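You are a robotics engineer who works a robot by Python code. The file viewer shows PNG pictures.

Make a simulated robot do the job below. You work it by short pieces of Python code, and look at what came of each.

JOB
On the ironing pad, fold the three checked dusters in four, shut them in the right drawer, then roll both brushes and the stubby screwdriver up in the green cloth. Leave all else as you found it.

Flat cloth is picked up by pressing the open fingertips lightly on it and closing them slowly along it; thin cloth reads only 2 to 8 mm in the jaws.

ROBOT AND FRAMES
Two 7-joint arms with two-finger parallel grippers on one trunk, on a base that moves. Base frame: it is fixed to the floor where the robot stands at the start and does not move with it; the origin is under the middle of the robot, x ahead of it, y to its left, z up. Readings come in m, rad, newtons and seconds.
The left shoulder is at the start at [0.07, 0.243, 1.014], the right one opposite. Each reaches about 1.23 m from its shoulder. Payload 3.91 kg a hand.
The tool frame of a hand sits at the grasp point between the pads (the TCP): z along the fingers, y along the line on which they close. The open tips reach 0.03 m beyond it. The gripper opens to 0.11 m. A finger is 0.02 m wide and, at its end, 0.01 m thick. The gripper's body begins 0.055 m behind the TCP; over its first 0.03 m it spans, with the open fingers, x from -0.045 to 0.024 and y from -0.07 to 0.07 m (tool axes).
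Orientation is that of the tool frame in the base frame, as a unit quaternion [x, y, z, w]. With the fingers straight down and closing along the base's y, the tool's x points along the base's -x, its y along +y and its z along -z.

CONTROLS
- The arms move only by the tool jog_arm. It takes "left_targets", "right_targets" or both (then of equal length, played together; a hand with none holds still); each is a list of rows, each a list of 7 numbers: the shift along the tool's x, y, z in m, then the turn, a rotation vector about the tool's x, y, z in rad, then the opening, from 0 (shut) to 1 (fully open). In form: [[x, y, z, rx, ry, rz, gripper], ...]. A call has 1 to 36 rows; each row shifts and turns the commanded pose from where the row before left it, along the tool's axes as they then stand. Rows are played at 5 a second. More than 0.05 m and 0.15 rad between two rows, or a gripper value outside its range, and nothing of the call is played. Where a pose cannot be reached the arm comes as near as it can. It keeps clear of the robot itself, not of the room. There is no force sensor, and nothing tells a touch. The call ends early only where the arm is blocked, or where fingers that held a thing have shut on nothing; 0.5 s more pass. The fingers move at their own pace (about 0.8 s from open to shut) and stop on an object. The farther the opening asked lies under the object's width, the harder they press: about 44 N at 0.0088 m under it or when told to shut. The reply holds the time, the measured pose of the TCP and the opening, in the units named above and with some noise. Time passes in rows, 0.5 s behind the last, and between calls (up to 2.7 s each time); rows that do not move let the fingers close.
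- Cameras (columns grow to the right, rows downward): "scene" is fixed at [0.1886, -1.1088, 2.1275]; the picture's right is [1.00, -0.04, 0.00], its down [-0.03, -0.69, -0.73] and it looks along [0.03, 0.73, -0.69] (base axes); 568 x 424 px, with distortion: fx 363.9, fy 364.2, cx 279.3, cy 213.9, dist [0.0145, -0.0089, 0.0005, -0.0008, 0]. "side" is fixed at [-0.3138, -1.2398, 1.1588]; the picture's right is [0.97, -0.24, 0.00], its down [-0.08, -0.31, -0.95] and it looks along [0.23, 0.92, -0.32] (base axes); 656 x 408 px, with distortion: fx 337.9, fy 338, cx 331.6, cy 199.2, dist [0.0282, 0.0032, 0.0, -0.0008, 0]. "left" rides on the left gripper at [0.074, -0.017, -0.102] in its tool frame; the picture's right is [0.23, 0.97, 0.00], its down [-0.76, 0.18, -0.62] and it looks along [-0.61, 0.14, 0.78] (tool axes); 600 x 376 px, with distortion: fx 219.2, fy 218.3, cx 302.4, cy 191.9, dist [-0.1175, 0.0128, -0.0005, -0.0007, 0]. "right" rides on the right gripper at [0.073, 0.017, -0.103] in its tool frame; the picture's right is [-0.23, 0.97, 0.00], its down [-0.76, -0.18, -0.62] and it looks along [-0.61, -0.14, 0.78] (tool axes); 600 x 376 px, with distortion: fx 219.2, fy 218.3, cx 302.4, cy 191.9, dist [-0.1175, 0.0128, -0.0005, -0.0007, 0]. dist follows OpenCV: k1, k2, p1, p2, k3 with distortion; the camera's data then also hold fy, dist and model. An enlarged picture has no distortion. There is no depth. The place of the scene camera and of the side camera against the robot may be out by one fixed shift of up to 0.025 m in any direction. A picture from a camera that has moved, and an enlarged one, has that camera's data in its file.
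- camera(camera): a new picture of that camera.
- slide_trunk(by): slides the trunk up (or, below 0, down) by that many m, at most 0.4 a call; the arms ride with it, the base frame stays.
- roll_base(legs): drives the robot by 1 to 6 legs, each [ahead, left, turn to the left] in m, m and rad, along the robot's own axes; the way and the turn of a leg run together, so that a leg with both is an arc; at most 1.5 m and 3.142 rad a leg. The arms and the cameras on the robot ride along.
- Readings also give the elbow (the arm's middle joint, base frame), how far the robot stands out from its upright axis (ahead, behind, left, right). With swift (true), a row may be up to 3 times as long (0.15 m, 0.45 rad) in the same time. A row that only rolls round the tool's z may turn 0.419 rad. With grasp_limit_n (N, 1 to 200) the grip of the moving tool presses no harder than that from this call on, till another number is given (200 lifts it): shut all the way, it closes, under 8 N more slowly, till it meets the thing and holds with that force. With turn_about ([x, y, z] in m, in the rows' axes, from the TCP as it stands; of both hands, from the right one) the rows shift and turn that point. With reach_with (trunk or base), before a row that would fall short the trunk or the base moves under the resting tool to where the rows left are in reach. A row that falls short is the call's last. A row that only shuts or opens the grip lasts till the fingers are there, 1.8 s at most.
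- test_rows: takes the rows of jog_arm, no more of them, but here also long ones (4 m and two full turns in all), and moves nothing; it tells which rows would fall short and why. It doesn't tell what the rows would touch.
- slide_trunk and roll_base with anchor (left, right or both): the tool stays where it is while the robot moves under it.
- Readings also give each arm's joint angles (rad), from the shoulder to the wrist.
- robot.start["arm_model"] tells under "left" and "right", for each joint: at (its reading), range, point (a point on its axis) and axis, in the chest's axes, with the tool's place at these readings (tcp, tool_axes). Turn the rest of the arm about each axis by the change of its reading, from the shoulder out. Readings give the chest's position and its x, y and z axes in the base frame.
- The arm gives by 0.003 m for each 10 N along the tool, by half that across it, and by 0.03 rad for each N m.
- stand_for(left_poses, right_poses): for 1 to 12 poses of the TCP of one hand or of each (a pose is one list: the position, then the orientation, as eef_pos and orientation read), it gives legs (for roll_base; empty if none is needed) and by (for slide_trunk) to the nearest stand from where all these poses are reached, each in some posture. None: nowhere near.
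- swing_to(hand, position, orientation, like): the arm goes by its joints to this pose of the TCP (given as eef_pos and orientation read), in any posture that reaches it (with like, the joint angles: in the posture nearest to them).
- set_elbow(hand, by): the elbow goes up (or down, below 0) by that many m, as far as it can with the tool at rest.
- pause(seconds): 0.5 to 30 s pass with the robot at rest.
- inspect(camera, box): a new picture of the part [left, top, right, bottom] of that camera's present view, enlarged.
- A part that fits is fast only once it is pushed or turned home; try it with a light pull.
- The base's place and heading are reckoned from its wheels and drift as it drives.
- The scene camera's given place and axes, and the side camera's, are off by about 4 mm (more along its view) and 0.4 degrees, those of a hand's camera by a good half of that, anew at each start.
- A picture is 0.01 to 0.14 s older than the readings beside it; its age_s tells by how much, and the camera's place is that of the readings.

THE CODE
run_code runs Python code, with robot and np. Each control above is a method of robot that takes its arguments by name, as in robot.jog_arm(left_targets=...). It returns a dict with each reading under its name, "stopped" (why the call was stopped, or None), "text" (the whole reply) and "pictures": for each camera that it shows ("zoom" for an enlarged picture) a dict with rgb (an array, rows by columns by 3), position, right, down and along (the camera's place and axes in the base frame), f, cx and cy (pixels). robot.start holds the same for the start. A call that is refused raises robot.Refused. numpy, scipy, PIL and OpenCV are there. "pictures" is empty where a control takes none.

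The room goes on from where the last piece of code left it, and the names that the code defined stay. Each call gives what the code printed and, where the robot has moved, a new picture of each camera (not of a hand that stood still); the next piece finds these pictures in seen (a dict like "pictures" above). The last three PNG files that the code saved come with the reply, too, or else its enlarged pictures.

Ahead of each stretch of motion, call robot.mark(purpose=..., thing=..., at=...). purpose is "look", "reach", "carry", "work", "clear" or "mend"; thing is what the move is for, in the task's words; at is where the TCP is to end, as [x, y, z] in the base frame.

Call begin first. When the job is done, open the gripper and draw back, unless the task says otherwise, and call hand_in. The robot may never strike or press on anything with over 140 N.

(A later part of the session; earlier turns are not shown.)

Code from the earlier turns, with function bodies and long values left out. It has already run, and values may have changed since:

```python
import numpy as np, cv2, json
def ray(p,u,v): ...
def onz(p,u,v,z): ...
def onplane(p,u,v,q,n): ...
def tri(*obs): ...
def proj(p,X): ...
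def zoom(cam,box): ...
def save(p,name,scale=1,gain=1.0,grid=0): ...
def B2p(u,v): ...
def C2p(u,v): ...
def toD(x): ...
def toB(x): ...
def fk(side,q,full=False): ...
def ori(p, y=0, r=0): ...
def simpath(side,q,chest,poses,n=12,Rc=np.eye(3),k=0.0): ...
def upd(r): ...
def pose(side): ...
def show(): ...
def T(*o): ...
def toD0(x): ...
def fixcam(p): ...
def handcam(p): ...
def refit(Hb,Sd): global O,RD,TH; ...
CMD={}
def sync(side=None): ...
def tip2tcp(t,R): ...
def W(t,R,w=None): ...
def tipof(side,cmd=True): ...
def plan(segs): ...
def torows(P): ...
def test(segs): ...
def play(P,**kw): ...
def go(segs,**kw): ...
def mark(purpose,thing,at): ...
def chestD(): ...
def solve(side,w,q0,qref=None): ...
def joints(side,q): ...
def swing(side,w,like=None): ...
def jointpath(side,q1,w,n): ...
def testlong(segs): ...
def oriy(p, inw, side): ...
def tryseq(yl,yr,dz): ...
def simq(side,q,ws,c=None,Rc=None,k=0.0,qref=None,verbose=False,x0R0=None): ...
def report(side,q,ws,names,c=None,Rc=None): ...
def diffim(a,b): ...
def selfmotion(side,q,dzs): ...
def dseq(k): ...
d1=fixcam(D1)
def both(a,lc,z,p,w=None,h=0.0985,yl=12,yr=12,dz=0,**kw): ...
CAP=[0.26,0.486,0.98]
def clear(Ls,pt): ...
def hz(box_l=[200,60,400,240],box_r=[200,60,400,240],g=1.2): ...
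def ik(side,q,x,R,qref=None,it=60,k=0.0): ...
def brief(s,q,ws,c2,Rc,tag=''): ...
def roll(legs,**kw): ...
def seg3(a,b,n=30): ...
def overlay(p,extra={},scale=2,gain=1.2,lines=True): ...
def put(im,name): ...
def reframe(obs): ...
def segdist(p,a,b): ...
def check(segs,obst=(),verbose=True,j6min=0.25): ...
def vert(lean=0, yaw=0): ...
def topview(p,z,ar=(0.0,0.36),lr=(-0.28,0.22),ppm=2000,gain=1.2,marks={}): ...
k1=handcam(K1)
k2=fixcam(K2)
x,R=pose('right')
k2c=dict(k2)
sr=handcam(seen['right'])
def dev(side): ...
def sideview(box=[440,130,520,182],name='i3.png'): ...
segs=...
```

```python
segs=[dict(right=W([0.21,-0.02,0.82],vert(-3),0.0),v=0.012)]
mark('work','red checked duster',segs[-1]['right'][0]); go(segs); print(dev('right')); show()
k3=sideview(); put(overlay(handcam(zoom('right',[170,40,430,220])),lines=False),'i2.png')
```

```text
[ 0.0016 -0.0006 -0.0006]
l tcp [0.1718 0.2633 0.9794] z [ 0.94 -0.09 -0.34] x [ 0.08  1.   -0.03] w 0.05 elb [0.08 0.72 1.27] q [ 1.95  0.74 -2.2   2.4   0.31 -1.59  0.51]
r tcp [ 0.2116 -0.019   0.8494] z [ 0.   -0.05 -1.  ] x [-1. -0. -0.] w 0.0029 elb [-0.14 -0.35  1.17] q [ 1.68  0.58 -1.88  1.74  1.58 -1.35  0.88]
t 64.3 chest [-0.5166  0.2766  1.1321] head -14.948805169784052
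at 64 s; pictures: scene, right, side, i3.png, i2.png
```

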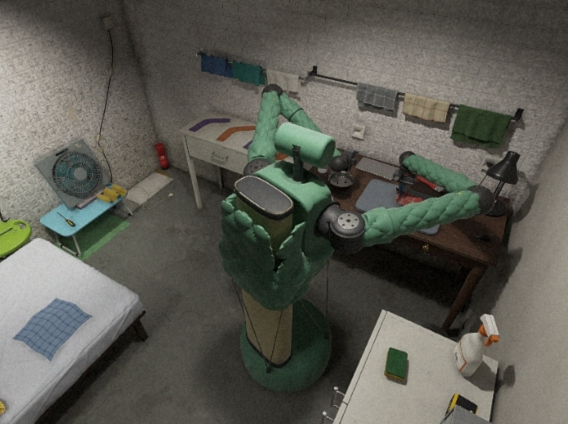

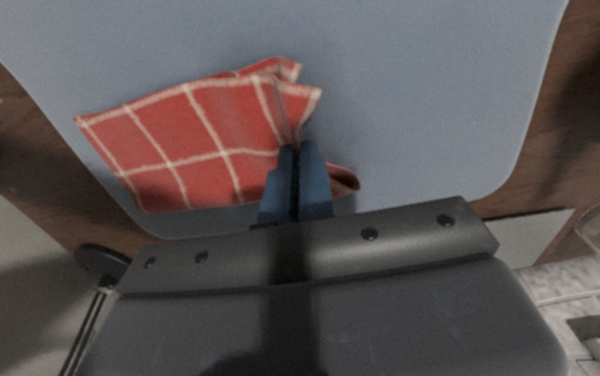

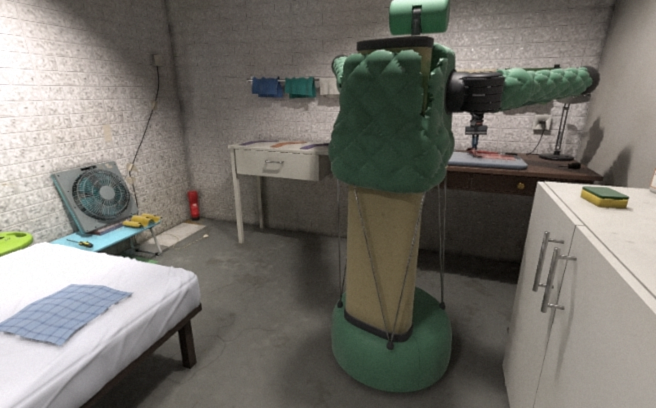

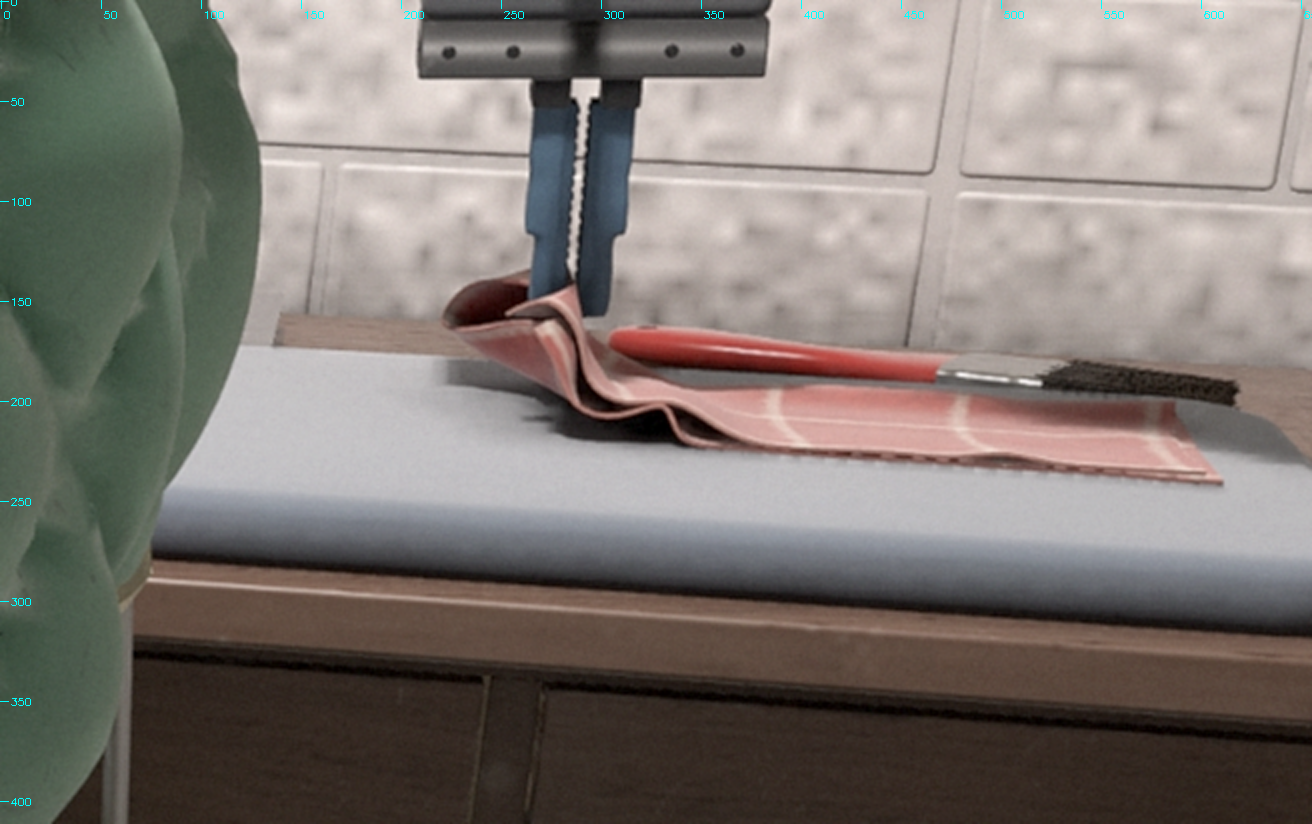

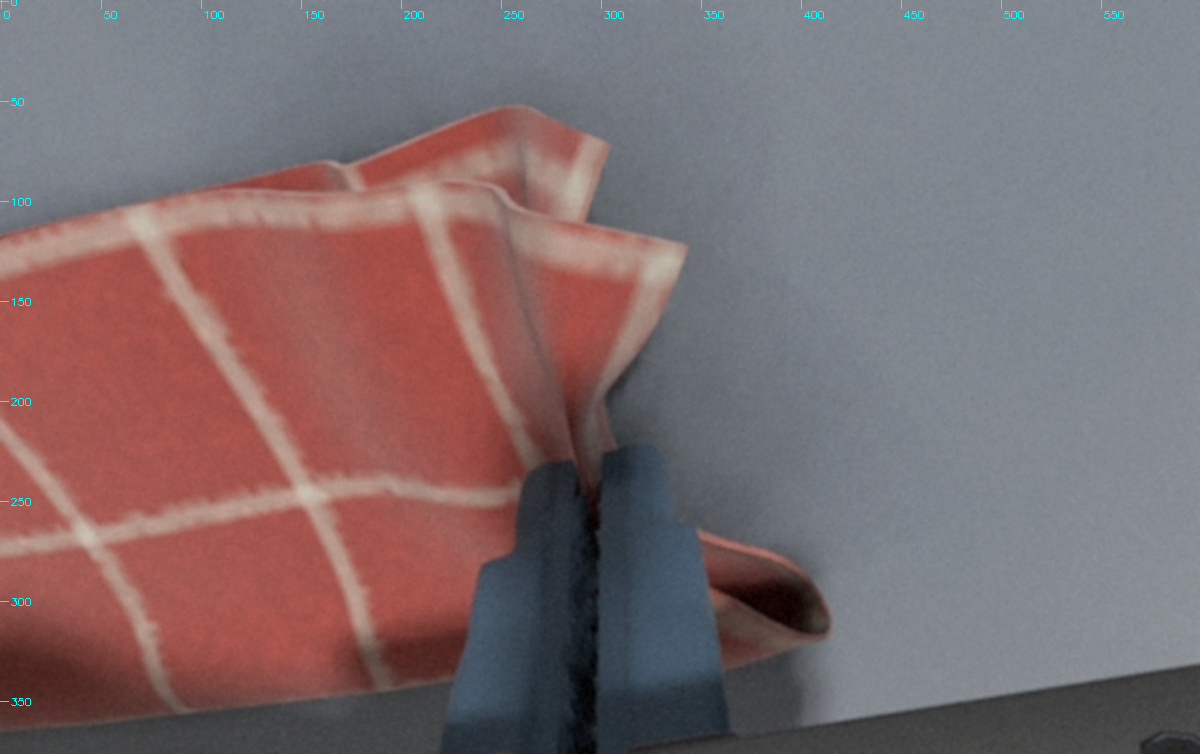

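```python
LAMP=[[0.21,-0.355,1.08],[0.2,-0.42,1.2],[0.13,-0.42,1.1],[0.28,-0.42,1.06],[0.15,-0.38,1.09],[0.26,-0.38,1.07]]
segs=[dict(right=W([0.21,l,z],vert(le),0.0),v=0.016) for l,z,le in((-0.055,0.85,5),(-0.105,0.866,17),(-0.155,0.852,30),(-0.19,0.824,40),(-0.207,0.803,45))]
if check(segs,LAMP):
    mark('work','red checked duster',segs[-1]['right'][0]); go(segs); print(dev('right')); show()
    k3=sideview([460,130,540,182]); put(overlay(handcam(zoom('right',[170,40,430,220])),lines=False),'i2.png')
```

```text
r rows 18 lim j5 0.59 min|j6| 1.24 err 0.000 elb minz 1.06 minl -0.45 end [ 1.37  0.9  -1.58  1.41  2.27 -1.26  0.06] [-0.28 -0.45  1.06] clear [0.024, 0.148, 0.055, 0.077, 0.028, 0.049]
right off [ 0.0009 -0.0018 -0.0016] [0.0027 0.005  0.001 ]
[ 0.0009 -0.0018 -0.0016]
l tcp [0.1716 0.2619 0.9793] z [ 0.94 -0.09 -0.34] x [ 0.08  1.   -0.02] w 0.05 elb [0.08 0.72 1.27] q [ 1.94  0.74 -2.2   2.4   0.3  -1.59  0.52]
r tcp [ 0.2109 -0.23    0.8226] z [-0.    0.71 -0.71] x [-1. -0.  0.] w 0.0027 elb [-0.28 -0.45  1.06] q [ 1.34  0.9  -1.54  1.41  2.25 -1.26  0.06]
t 68.8 chest [-0.5175  0.2749  1.1367] head -14.948805169784052
at 69 s; pictures: scene, right, side, i3.png, i2.png
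```

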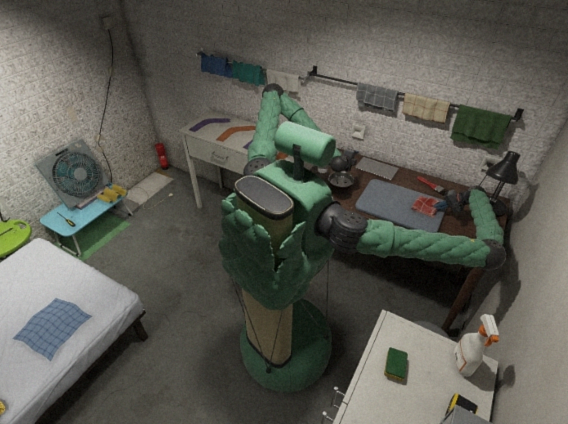

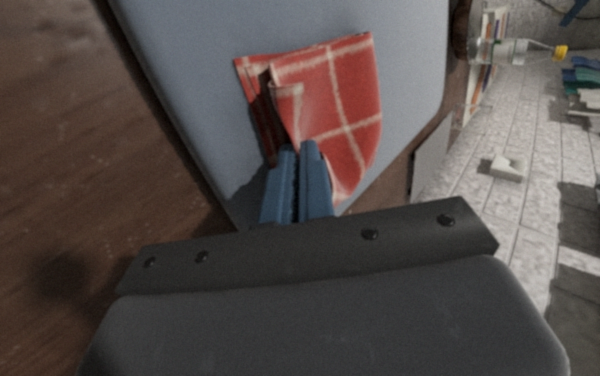

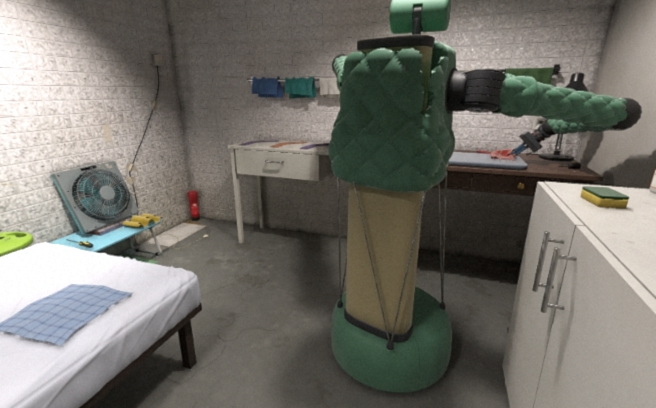

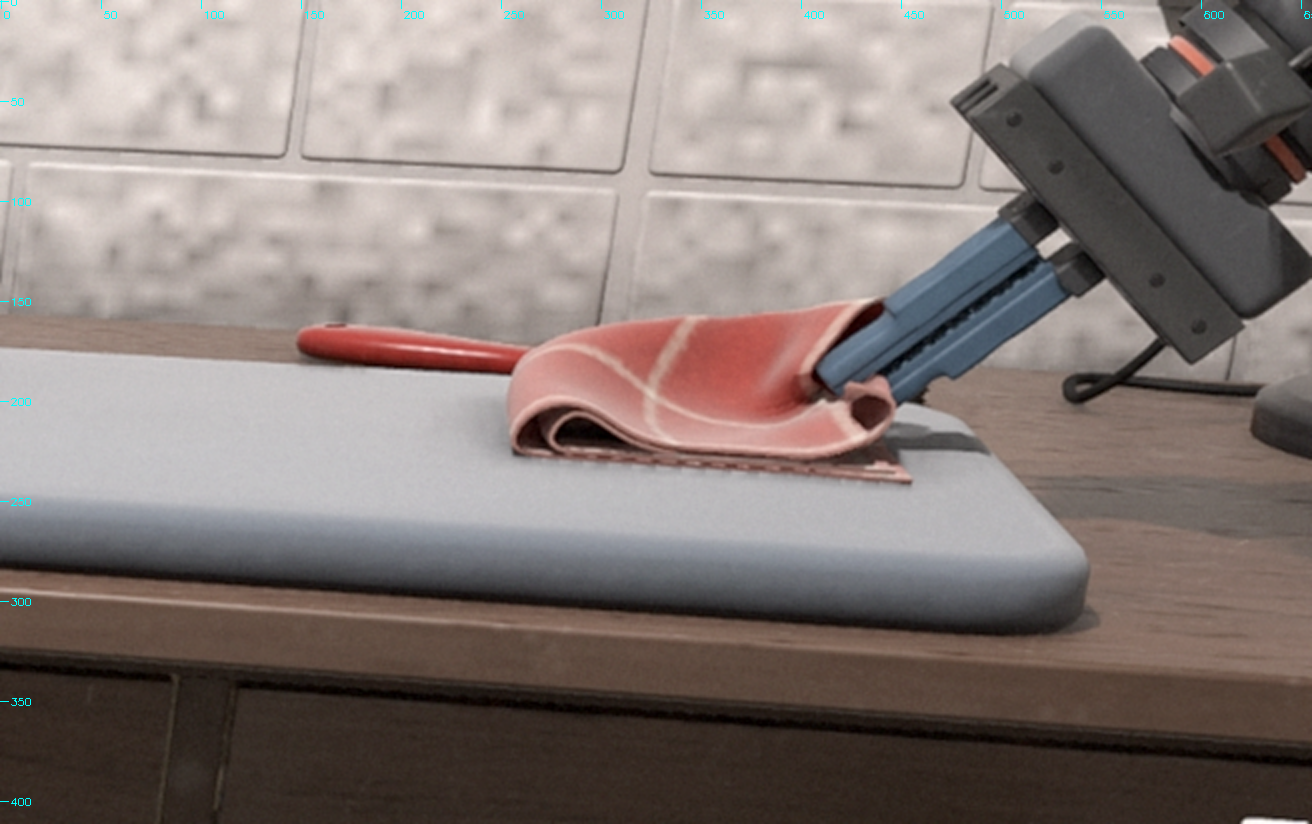

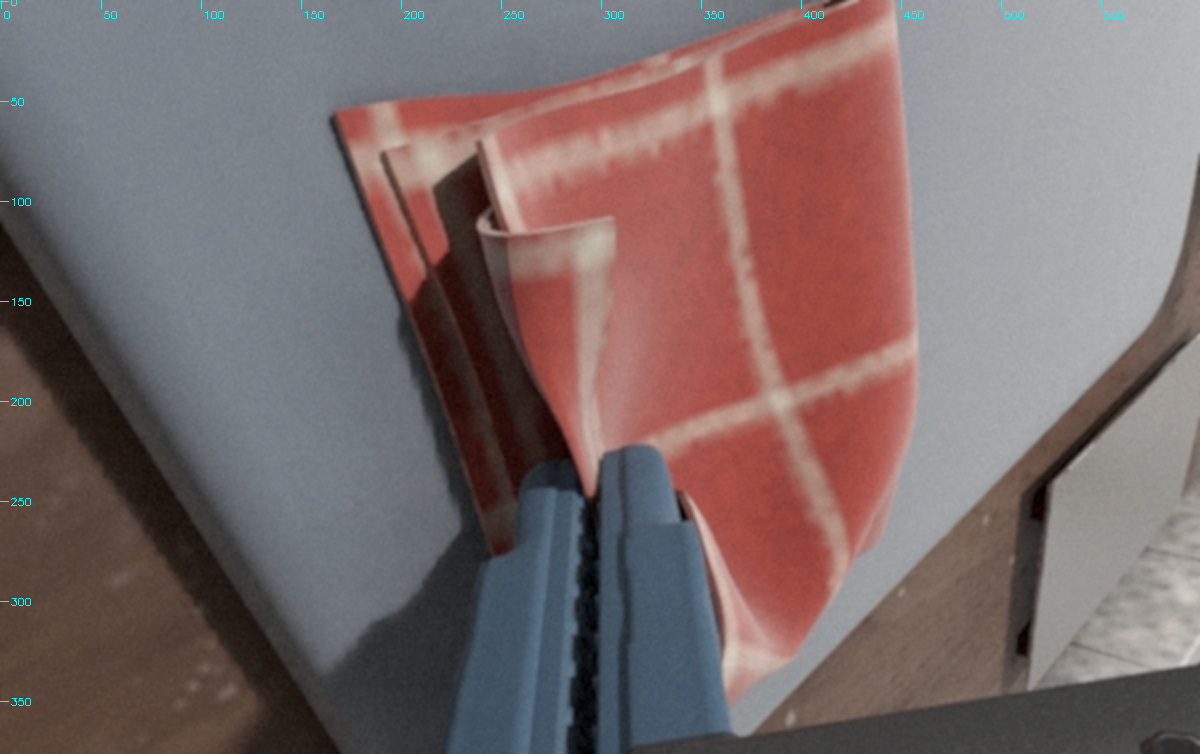

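```python
segs=[dict(right=W([0.21,-0.213,0.801],vert(45),0.0),n=1),dict(right=W([0.21,-0.203,0.812],vert(45),0.034),n=4),dict(right=W([0.21,-0.245,0.818],vert(42),0.034),v=0.012),dict(right=W([0.205,-0.245,0.86],vert(25),0.04),v=0.025)]
if check(segs,LAMP):
    mark('clear','red checked duster',segs[-1]['right'][0]); go(segs); print(dev('right')); show()
    k3=sideview([460,130,540,182]); put(overlay(handcam(zoom('right',[170,0,470,220])),lines=False),'i2.png'); put(topview(handcam(zoom('right',[100,0,500,250])),0.792),'t.png')
```

```text
r rows 12 lim j5 0.61 min|j6| 1.27 err 0.000 elb minz 1.05 minl -0.46 end [ 1.53  0.92 -1.64  1.51  1.97 -1.34  0.25] [-0.28 -0.46  1.12] clear [-0.028, 0.103, 0.012, 0.043, -0.019, 0.012]
at 69 s; pictures: none, as the robot has not moved
```

```python
segs=[dict(right=W([0.21,-0.213,0.801],vert(45),0.0),n=1),dict(right=W([0.21,-0.204,0.811],vert(47),0.03),n=4),dict(right=W([0.205,-0.25,0.812],vert(50),0.03),v=0.012),dict(right=W([0.12,-0.235,0.83],vert(45),0.04),v=0.025),dict(right=W([0.12,-0.12,0.88],vert(15),0.05),v=0.035)]
if check(segs,LAMP):
    mark('clear','red checked duster',segs[-1]['right'][0]); go(segs); print(dev('right')); show()
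    k3=sideview([460,130,540,182]); put(overlay(fixcam(zoom('scene',[390,175,470,235])),lines=False),'i2.png'); put(topview(handcam(seen['right']),0.792),'t.png')
```

```text
r rows 18 lim j5 0.52 min|j6| 1.24 err 0.000 elb minz 1.05 minl -0.49 end [ 1.59  0.94 -1.67  1.9   1.76 -1.33  0.66] [-0.29 -0.47  1.14] clear [0.055, 0.159, 0.056, 0.074, 0.034, 0.066]
[ 0.0012 -0.0011 -0.0002]
l tcp [0.1714 0.2619 0.9795] z [ 0.94 -0.09 -0.34] x [ 0.08  1.   -0.02] w 0.05 elb [0.08 0.72 1.27] q [ 1.94  0.74 -2.2   2.4   0.3  -1.59  0.52]
r tcp [ 0.1212 -0.1288  0.9088] z [ 0.    0.26 -0.97] x [-1.  0. -0.] w 0.0496 elb [-0.29 -0.47  1.14] q [ 1.59  0.95 -1.67  1.9   1.76 -1.32  0.66]
t 73.0 chest [-0.518   0.2752  1.1367] head -14.948805169784052
at 73 s; pictures: scene, right, side, i3.png, i2.png, t.png
```

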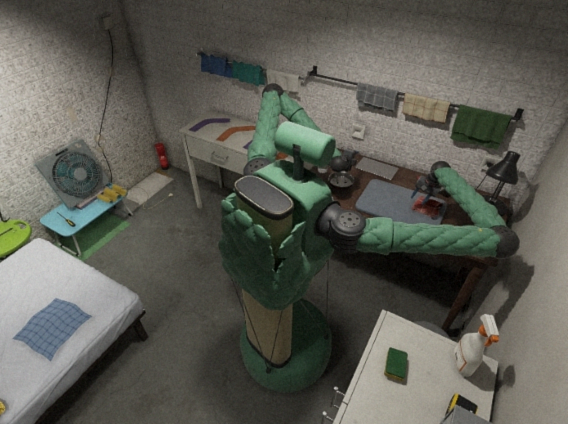

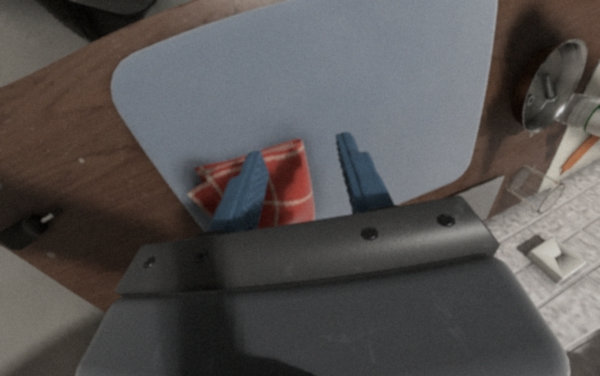

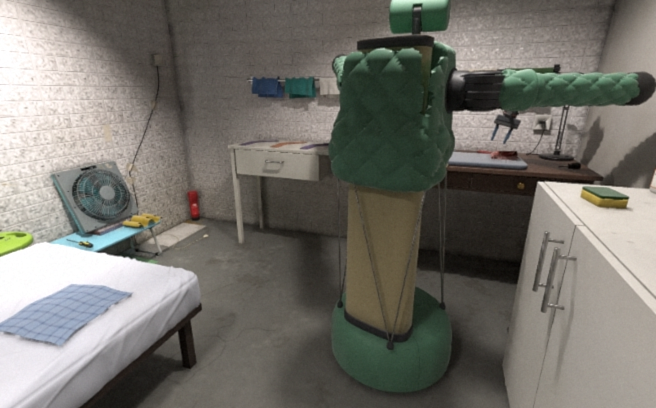

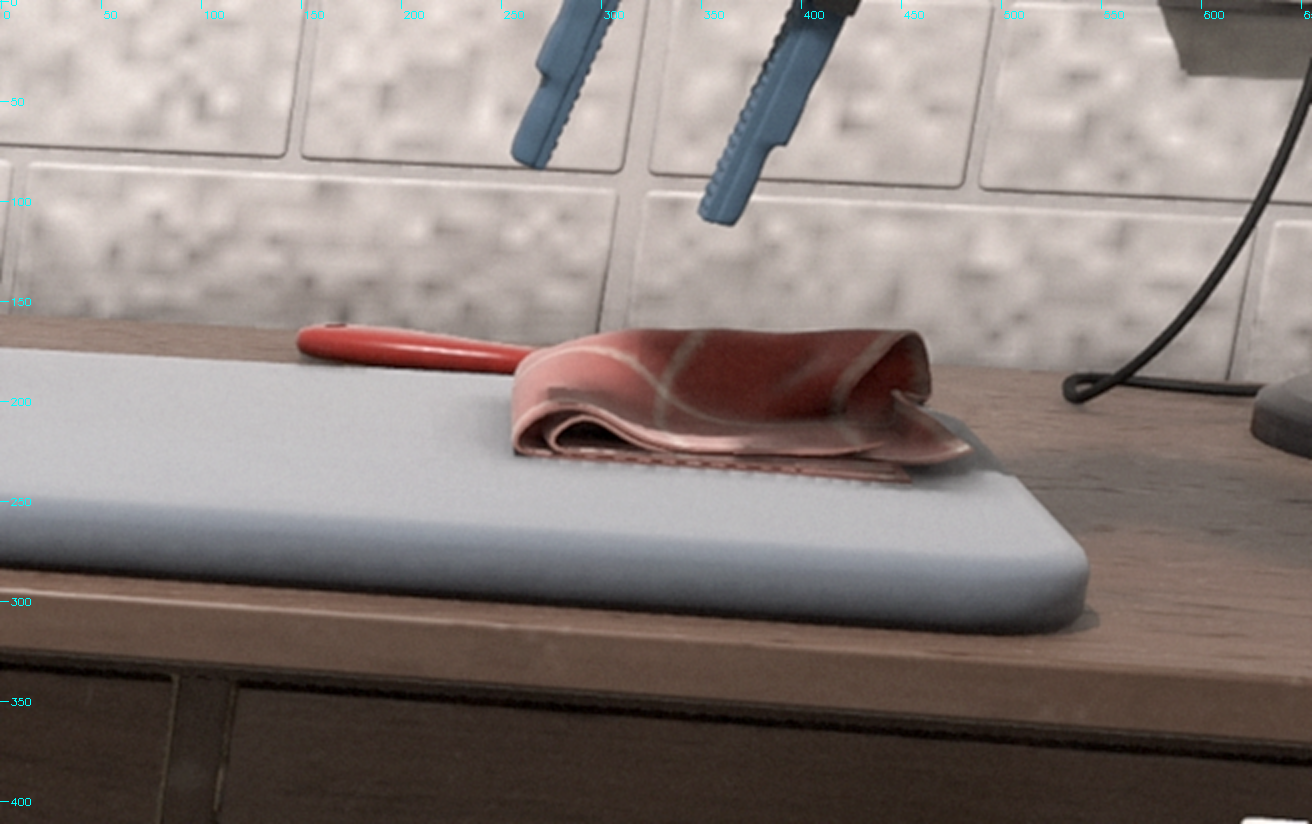

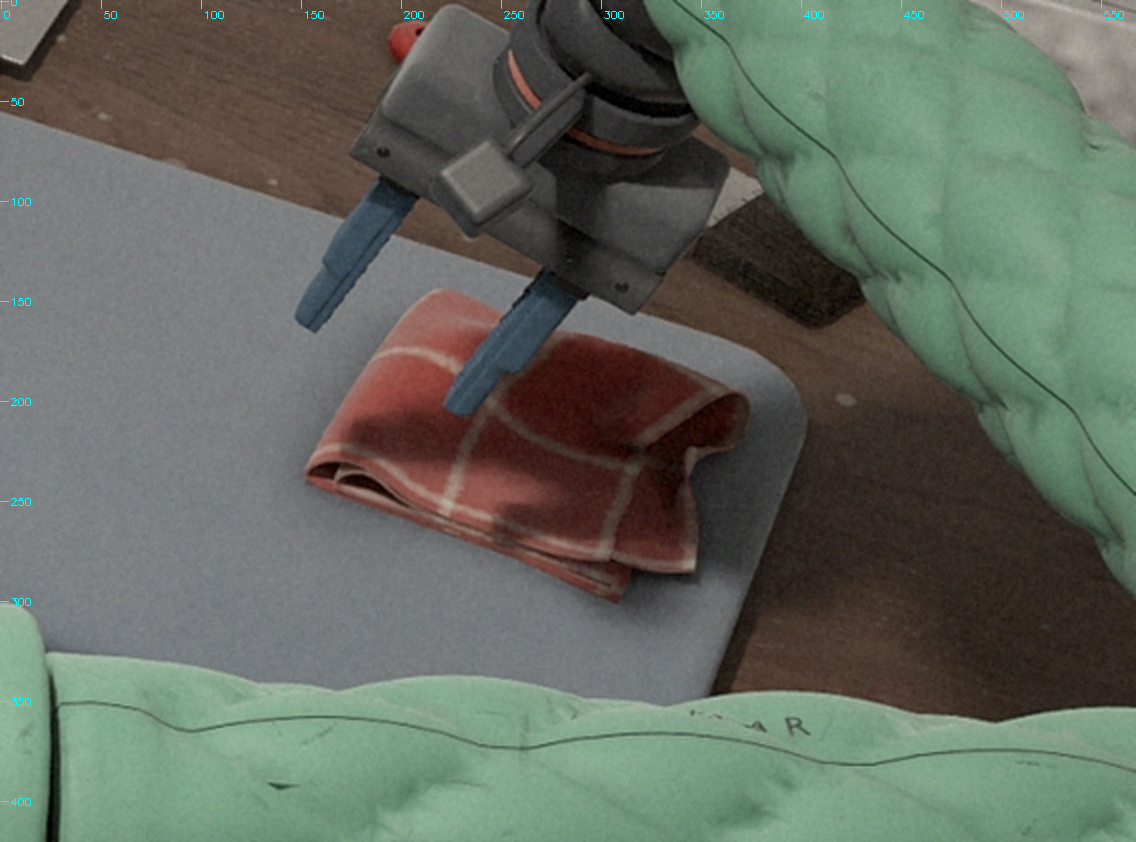

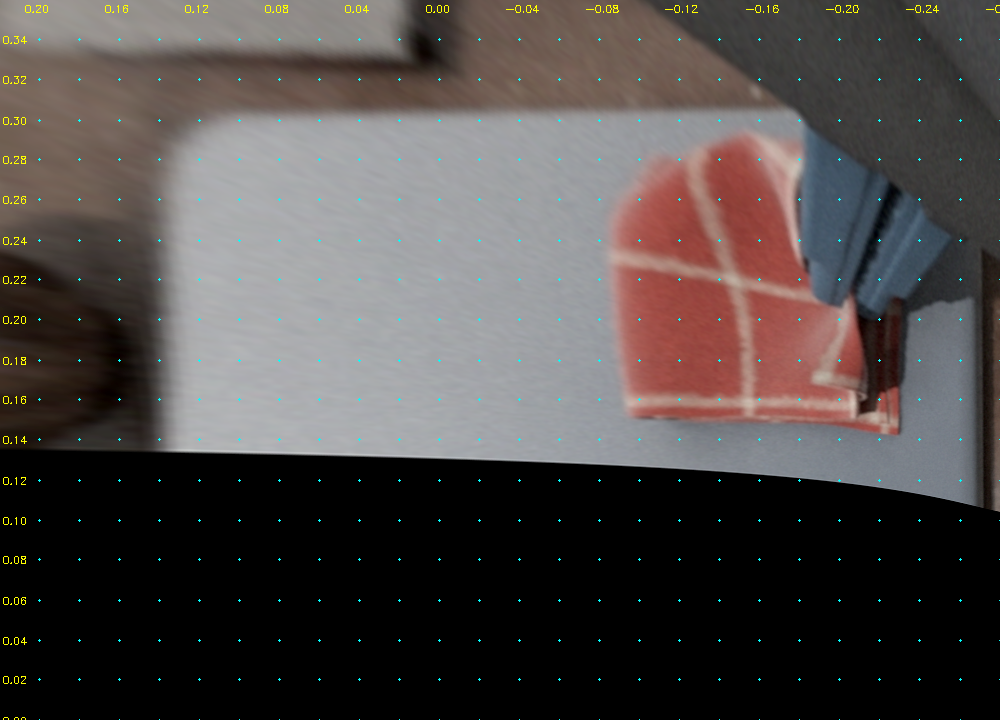

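```python
sc1=fixcam(zoom('scene',[390,175,470,235])); rr=handcam(zoom('right',[160,110,340,230])); put(overlay(rr,lines=False),'i1.png')
k3c=dict(k3); k3c['cx']-=11
for n,a,b in (('bottom',(310,302),(455,241)),('inner',(348,286),(484,224)),('outer',(305,280),(437,222)),('foldL',(153,241),(257,228)),('puff',(368,197),(455,167))): print(n,tri((sc1,*a),(k3,*b)))
M1=zoom('left',[400,0,600,200]); put(overlay(handcam(M1),lines=False),'i2.png')
```

```text
bottom (array([ 0.1416, -0.2178,  0.7836]), [0.0001, 0.0001])
inner (array([ 0.1638, -0.2381,  0.792 ]), [0.0005, 0.0005])
outer (array([ 0.1529, -0.208 ,  0.7934]), [0.001, 0.001])
foldL (array([ 0.1514, -0.0967,  0.7828]), [0.0, 0.0])
puff (array([ 0.2429, -0.2291,  0.8166]), [0.0002, 0.0002])
at 73 s; pictures: i1.png, i2.png
```

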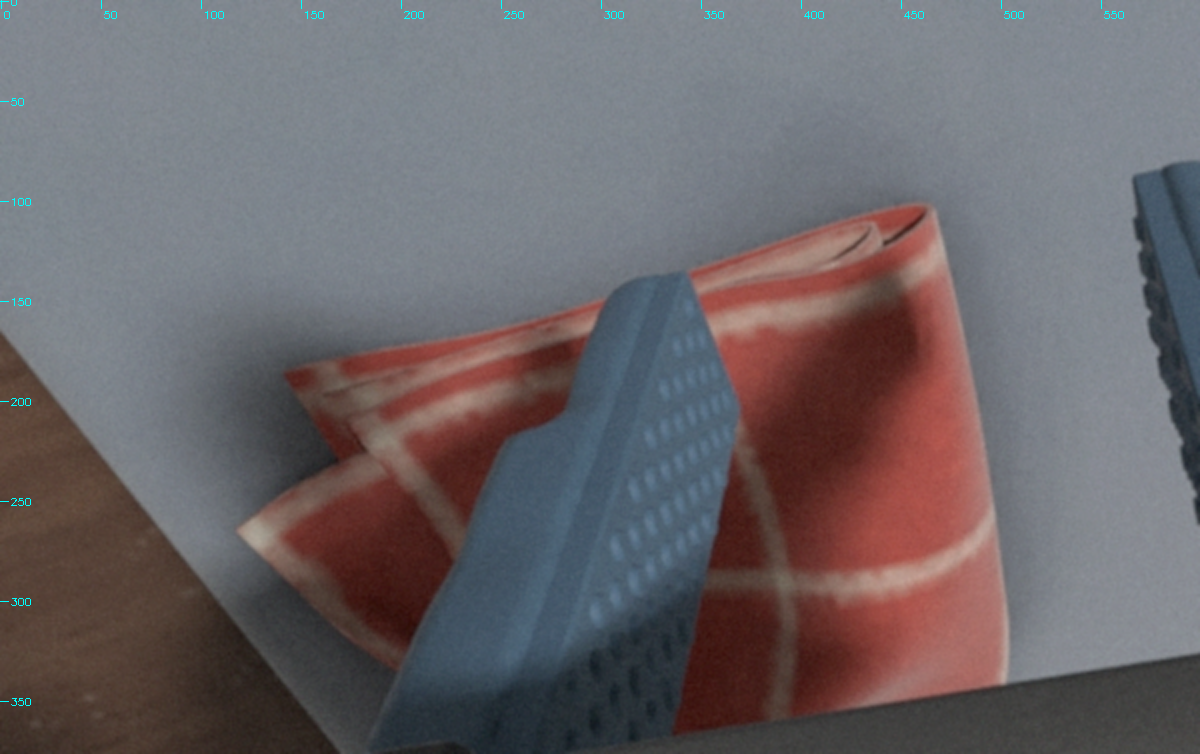

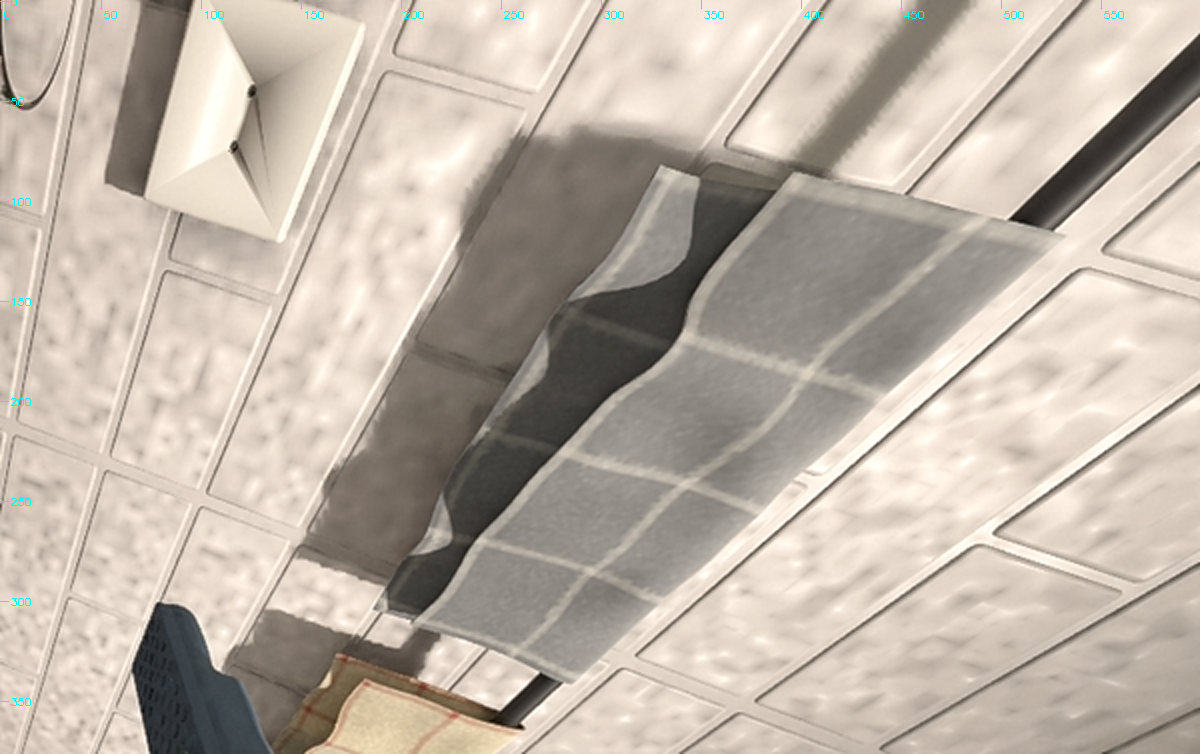

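```python
m1=handcam(M1)
gl=tri((m1,393,85),(d1,289,222)); gr=tri((m1,207,310),(d1,502,279)); print(gl,gr)
print('back',tri((m1,330,83),(d1,296,253)),tri((m1,187,302),(d1,506,295)))
print('hem1',tri((m1,341,168),(d1,337,237)),'hem3',tri((m1,237,270),(d1,445,264)))
def hemgrasp(Lc,Rc_,p=-28,yl=5,yr=0,inset=0.018):
    # waypoints relative to the two hem corners (as worked on the red duster)
    def wp(da,dz,w=None,pp=p,**kw): return dict(left=W([Lc[0]+da,Lc[1]-inset,Lc[2]+dz],oriy(pp,yl,'left'),w),right=W([Rc_[0]+da,Rc_[1]+inset,Rc_[2]+dz],oriy(pp,yr,'right'),w),**kw)
    return wp
wp=hemgrasp(gl[0],gr[0])
segs=[dict(left=W([0.27,0.31,1.04],oriy(0,5,'left'),0.05),right=W([0.2,0.02,0.99],ori(45,5,-50),0.05),v=0.04),wp(-0.075,0.0,0.05,v=0.04)]
if check(segs,LAMP+[CAP]):
    mark('reach','grey checked duster',segs[-1]['left'][0]); go(segs); show(); hl,hr=hz([180,20,420,240],[180,20,420,240])
```

```text
(array([0.4878, 0.4069, 1.1508]), [0.0021, 0.0021]) (array([0.4888, 0.1817, 1.1441]), [0.0015, 0.0015])
back (array([0.5018, 0.3997, 1.1123]), [0.001, 0.001]) (array([0.5028, 0.1767, 1.1212]), [0.0017, 0.0017])
hem1 (array([0.4726, 0.3503, 1.1547]), [0.0015, 0.0015]) hem3 (array([0.4901, 0.2398, 1.1441]), [0.0027, 0.0027])
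l rows 21 lim j4 0.11 min|j6| 1.44 err 0.000 elb minz 1.27 minl 0.73 end [ 2.07  0.92 -2.38  2.01 -0.53 -1.44  0.6 ] [0.02 0.81 1.28] clear [0.569, 0.649, 0.627, 0.647, 0.587, 0.603, 0.052]
r rows 21 lim j4 0.36 min|j6| 1.12 err 0.000 elb minz 1.14 minl -0.46 end [ 1.72  0.25 -1.92  1.65 -0.51 -1.34  0.52] [-0.04 -0.21  1.2 ] clear [0.155, 0.217, 0.159, 0.247, 0.139, 0.204, 0.222]
l tcp [0.387 0.393 1.135] z [ 0.88 -0.09  0.47] x [0.08 1.   0.04] w 0.05 elb [0.01 0.84 1.22] q [ 1.9   1.   -2.15  2.02 -0.6  -1.37  0.48]
r tcp [0.3894 0.2    1.1288] z [ 0.88 -0.    0.47] x [-0. -1.  0.] w 0.0496 elb [-0.04 -0.21  1.2 ] q [ 1.71  0.26 -1.91  1.66 -0.52 -1.34  0.51]
t 78.3 chest [-0.5153  0.2797  1.1364] head -14.948805169784052
at 78 s; pictures: scene, right, left, side, hz.png
```

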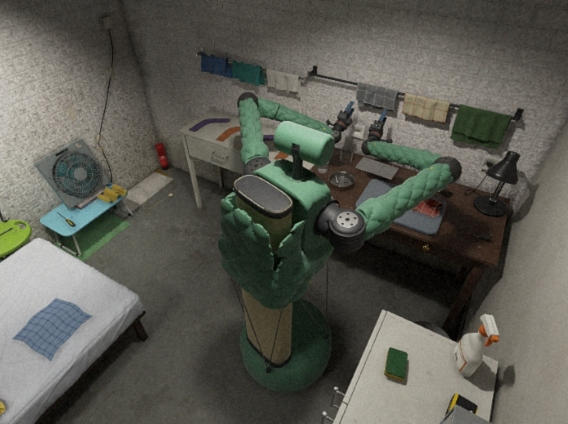

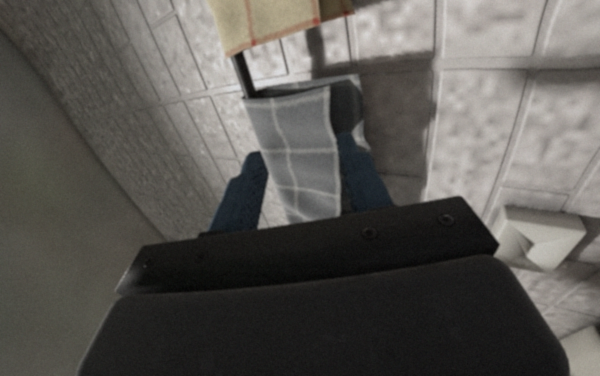

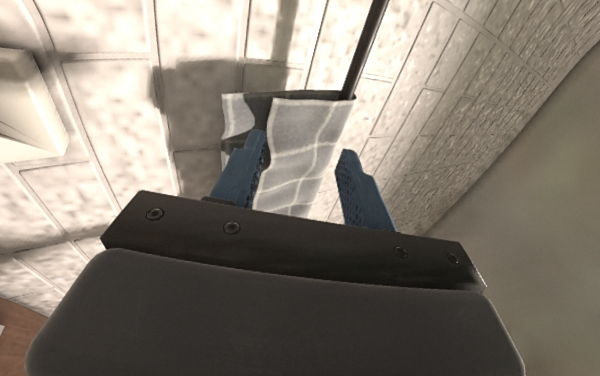

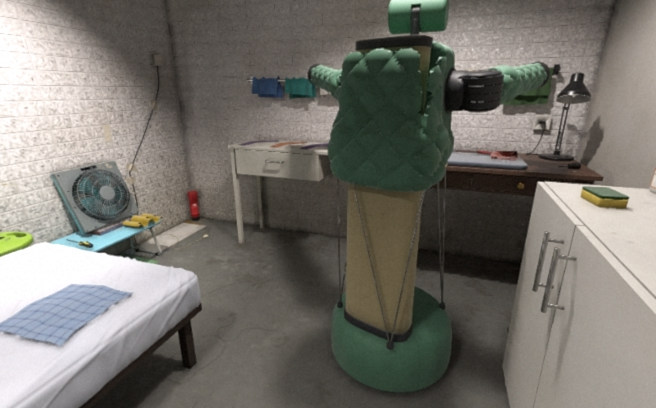

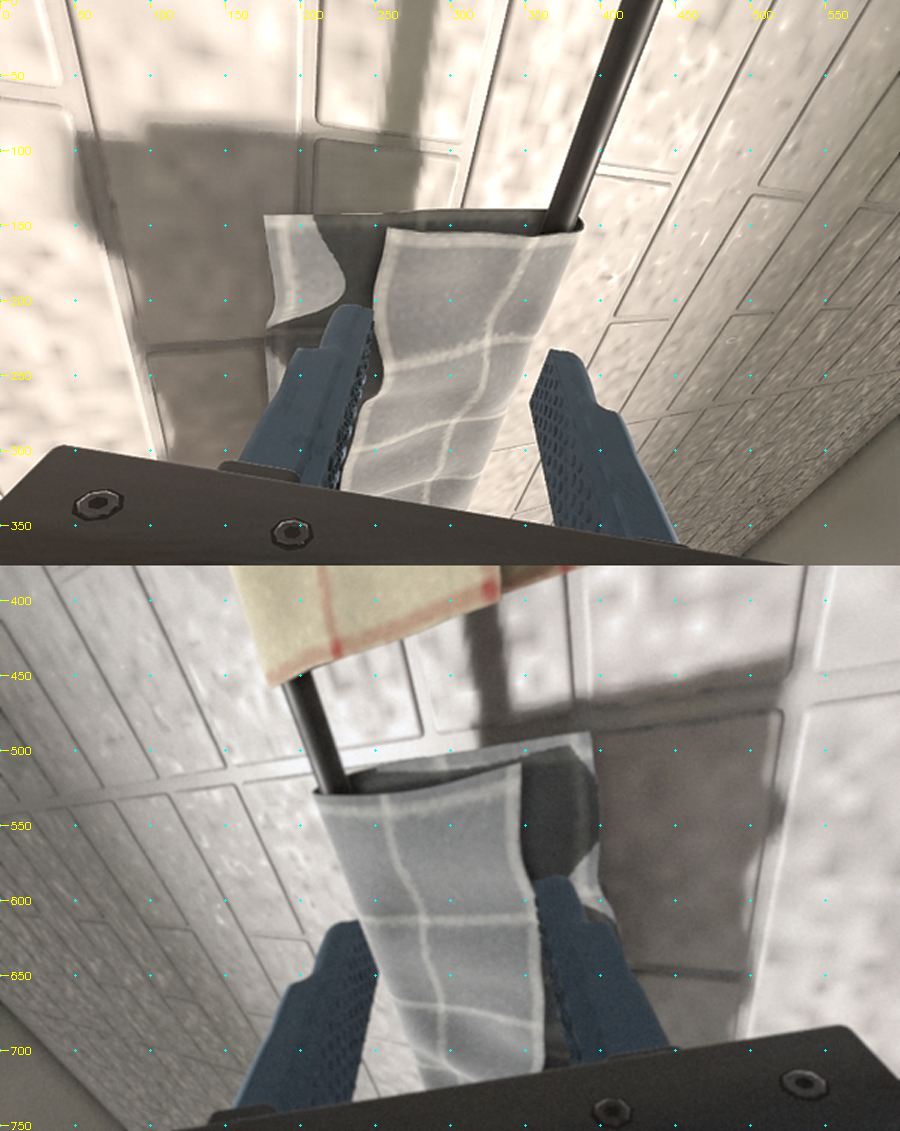

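```python
print('L',tri((hl,257,151),(m1,393,85)),tri((hl,257,151),(d1,289,222)))
print('R',tri((hr,346,509-376),(m1,207,310)),tri((hr,346,509-376),(d1,502,279)))
print('cross2',tri((hl,297,281),(hr,293,672-376)),tri((hl,297,281),(m1,342,241)))
print('backL',tri((hl,175,143),(m1,330,83)),'backR',tri((hr,394,488-376),(m1,187,302)))
```

```text
L (array([0.4841, 0.4045, 1.1503]), [0.0014, 0.0014]) (array([0.4831, 0.4062, 1.1523]), [0.0017, 0.0017])
R (array([0.5   , 0.1754, 1.1497]), [0.0023, 0.0023]) (array([0.4872, 0.1773, 1.1467]), [0.0052, 0.0052])
cross2 (array([0.4853, 0.2939, 1.2094]), [0.0047, 0.0047]) (array([0.485 , 0.2971, 1.2051]), [0.0015, 0.0015])
backL (array([0.5032, 0.3988, 1.1126]), [0.0001, 0.0001]) backR (array([0.5135, 0.1707, 1.1256]), [0.0022, 0.0022])
at 78 s; pictures: none, as the robot has not moved
```

```python
GL=np.array([0.484,0.405,1.151]); GR=np.array([0.493,0.177,1.147]); wp=hemgrasp(GL,GR)
segs=[wp(-0.035,0.007,0.05,v=0.022),wp(0.003,0.012,v=0.013),wp(0.012,0.029,v=0.008)]
if check(segs,[CAP]):
    mark('reach','grey checked duster',segs[-1]['left'][0]); go(segs); show(); hl,hr=hz()
```

```text
l rows 9 lim j3 0.42 min|j6| 1.24 err 0.000 elb minz 1.22 minl 0.81 end [ 1.91  0.93 -2.12  1.82 -0.55 -1.24  0.54] [0.04 0.81 1.23] clear [0.047]
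r rows 9 lim j2 0.58 min|j6| 1.17 err 0.000 elb minz 1.20 minl -0.20 end [ 1.72  0.18 -1.89  1.41 -0.5  -1.17  0.58] [-0.02 -0.17  1.2 ] clear [0.225]
l tcp [0.4697 0.39   1.1651] z [ 0.88 -0.09  0.47] x [0.08 1.   0.04] w 0.05 elb [0.03 0.81 1.23] q [ 1.9   0.93 -2.11  1.83 -0.56 -1.25  0.53]
r tcp [0.4807 0.1943 1.1616] z [ 0.88 -0.    0.47] x [-0. -1.  0.] w 0.0496 elb [-0.02 -0.17  1.21] q [ 1.72  0.18 -1.89  1.41 -0.51 -1.17  0.58]
t 81.3 chest [-0.5145  0.2796  1.1365] head -14.948805169784052
at 81 s; pictures: scene, right, left, side, hz.png
```

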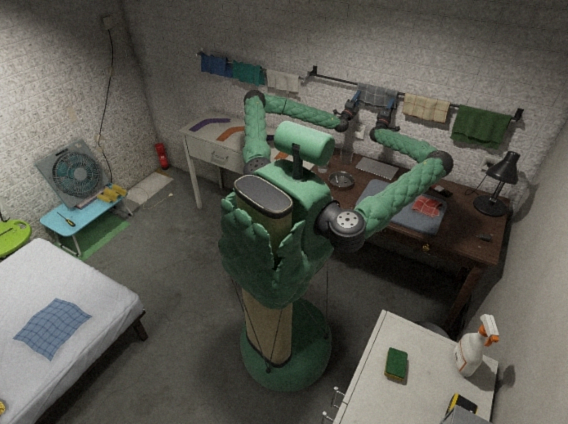

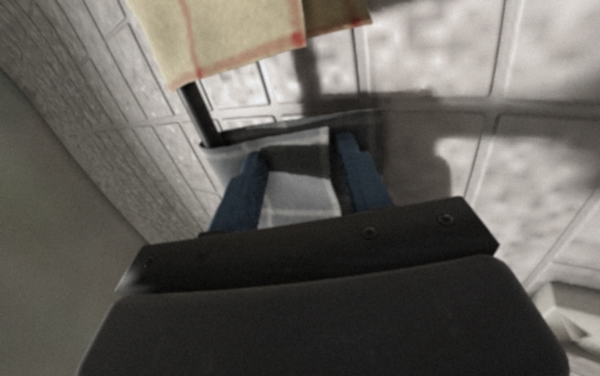

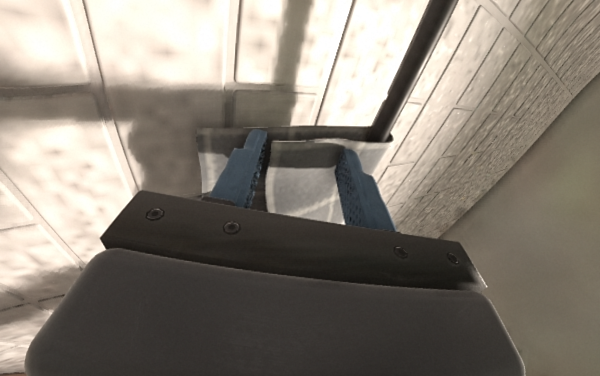

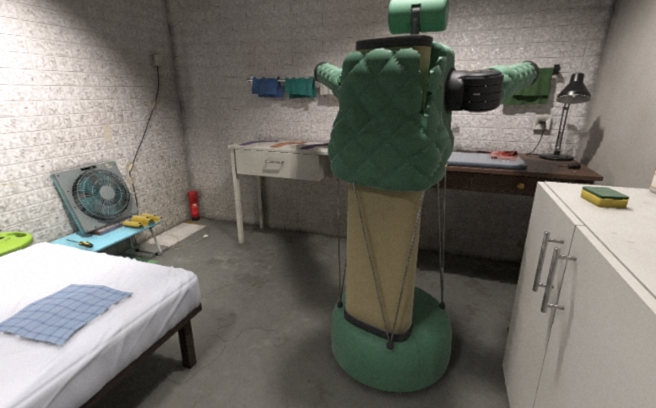

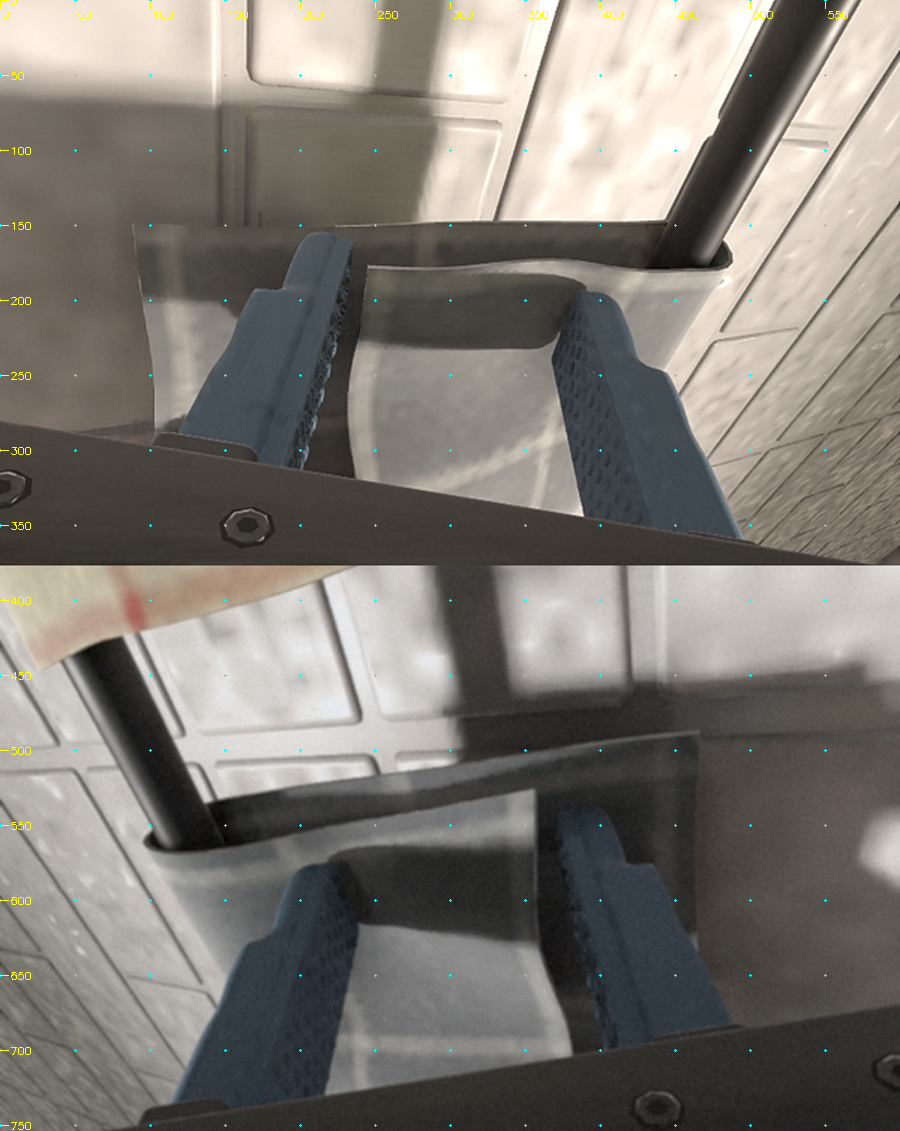

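```python
def intool(side,h,u,v,l):
    x,R=pose(side); p=onplane(h,u,v,[0,l,0],[0,1,0]); return p,R.T@(p-x)
for l in (0.402,0.406): print(intool('left',hl,245,177,l))
for l in (0.171,0.175,0.179): print(intool('right',hr,355,526-376,l))
print('upper tip',intool('right',hr,222,572-376,0.185),'lower tip',intool('right',hr,373,540-376,0.185))
```

```text
(array([0.5004, 0.402 , 1.1565]), array([ 0.014, -0.022,  0.022]))
(array([0.4945, 0.406 , 1.1537]), array([ 0.0174, -0.0218,  0.0151]))
(array([0.5078, 0.171 , 1.1529]), array([0.0233, 0.0204, 0.02  ]))
(array([0.5164, 0.175 , 1.1572]), array([0.0193, 0.0206, 0.0296]))
(array([0.5251, 0.179 , 1.1614]), array([0.0153, 0.0208, 0.0393]))
upper tip (array([0.5015, 0.185 , 1.2054]), array([ 0.0093, -0.0291,  0.0388])) lower tip (array([0.5268, 0.185 , 1.1564]), array([0.0093, 0.0261, 0.0384]))
at 81 s; pictures: none, as the robot has not moved
```

```python
GR[0]=0.490; wp=hemgrasp(GL,GR)
segs=[wp(0.013,0.028,0.0,n=5),wp(0.013,0.028,0.0,n=1)]
mark('reach','grey checked duster',segs[-1]['left'][0]); go(segs); show(); hl,hr=hz()
```

```text
right off [ 0.0024 -0.0006 -0.0003] [-0.0024  0.0055 -0.0003]
l tcp [0.4709 0.3897 1.1635] z [ 0.88 -0.09  0.47] x [0.08 1.   0.04] w 0.0021 elb [0.03 0.81 1.23] q [ 1.9   0.93 -2.11  1.82 -0.56 -1.25  0.54]
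r tcp [0.4789 0.1944 1.1606] z [0.89 0.   0.46] x [-0. -1.  0.] w 0.002 elb [-0.02 -0.17  1.21] q [ 1.72  0.18 -1.89  1.42 -0.51 -1.17  0.58]
t 88.8 chest [-0.5145  0.2796  1.1365] head -14.948805169784052
at 89 s; pictures: scene, right, left, side, hz.png
```

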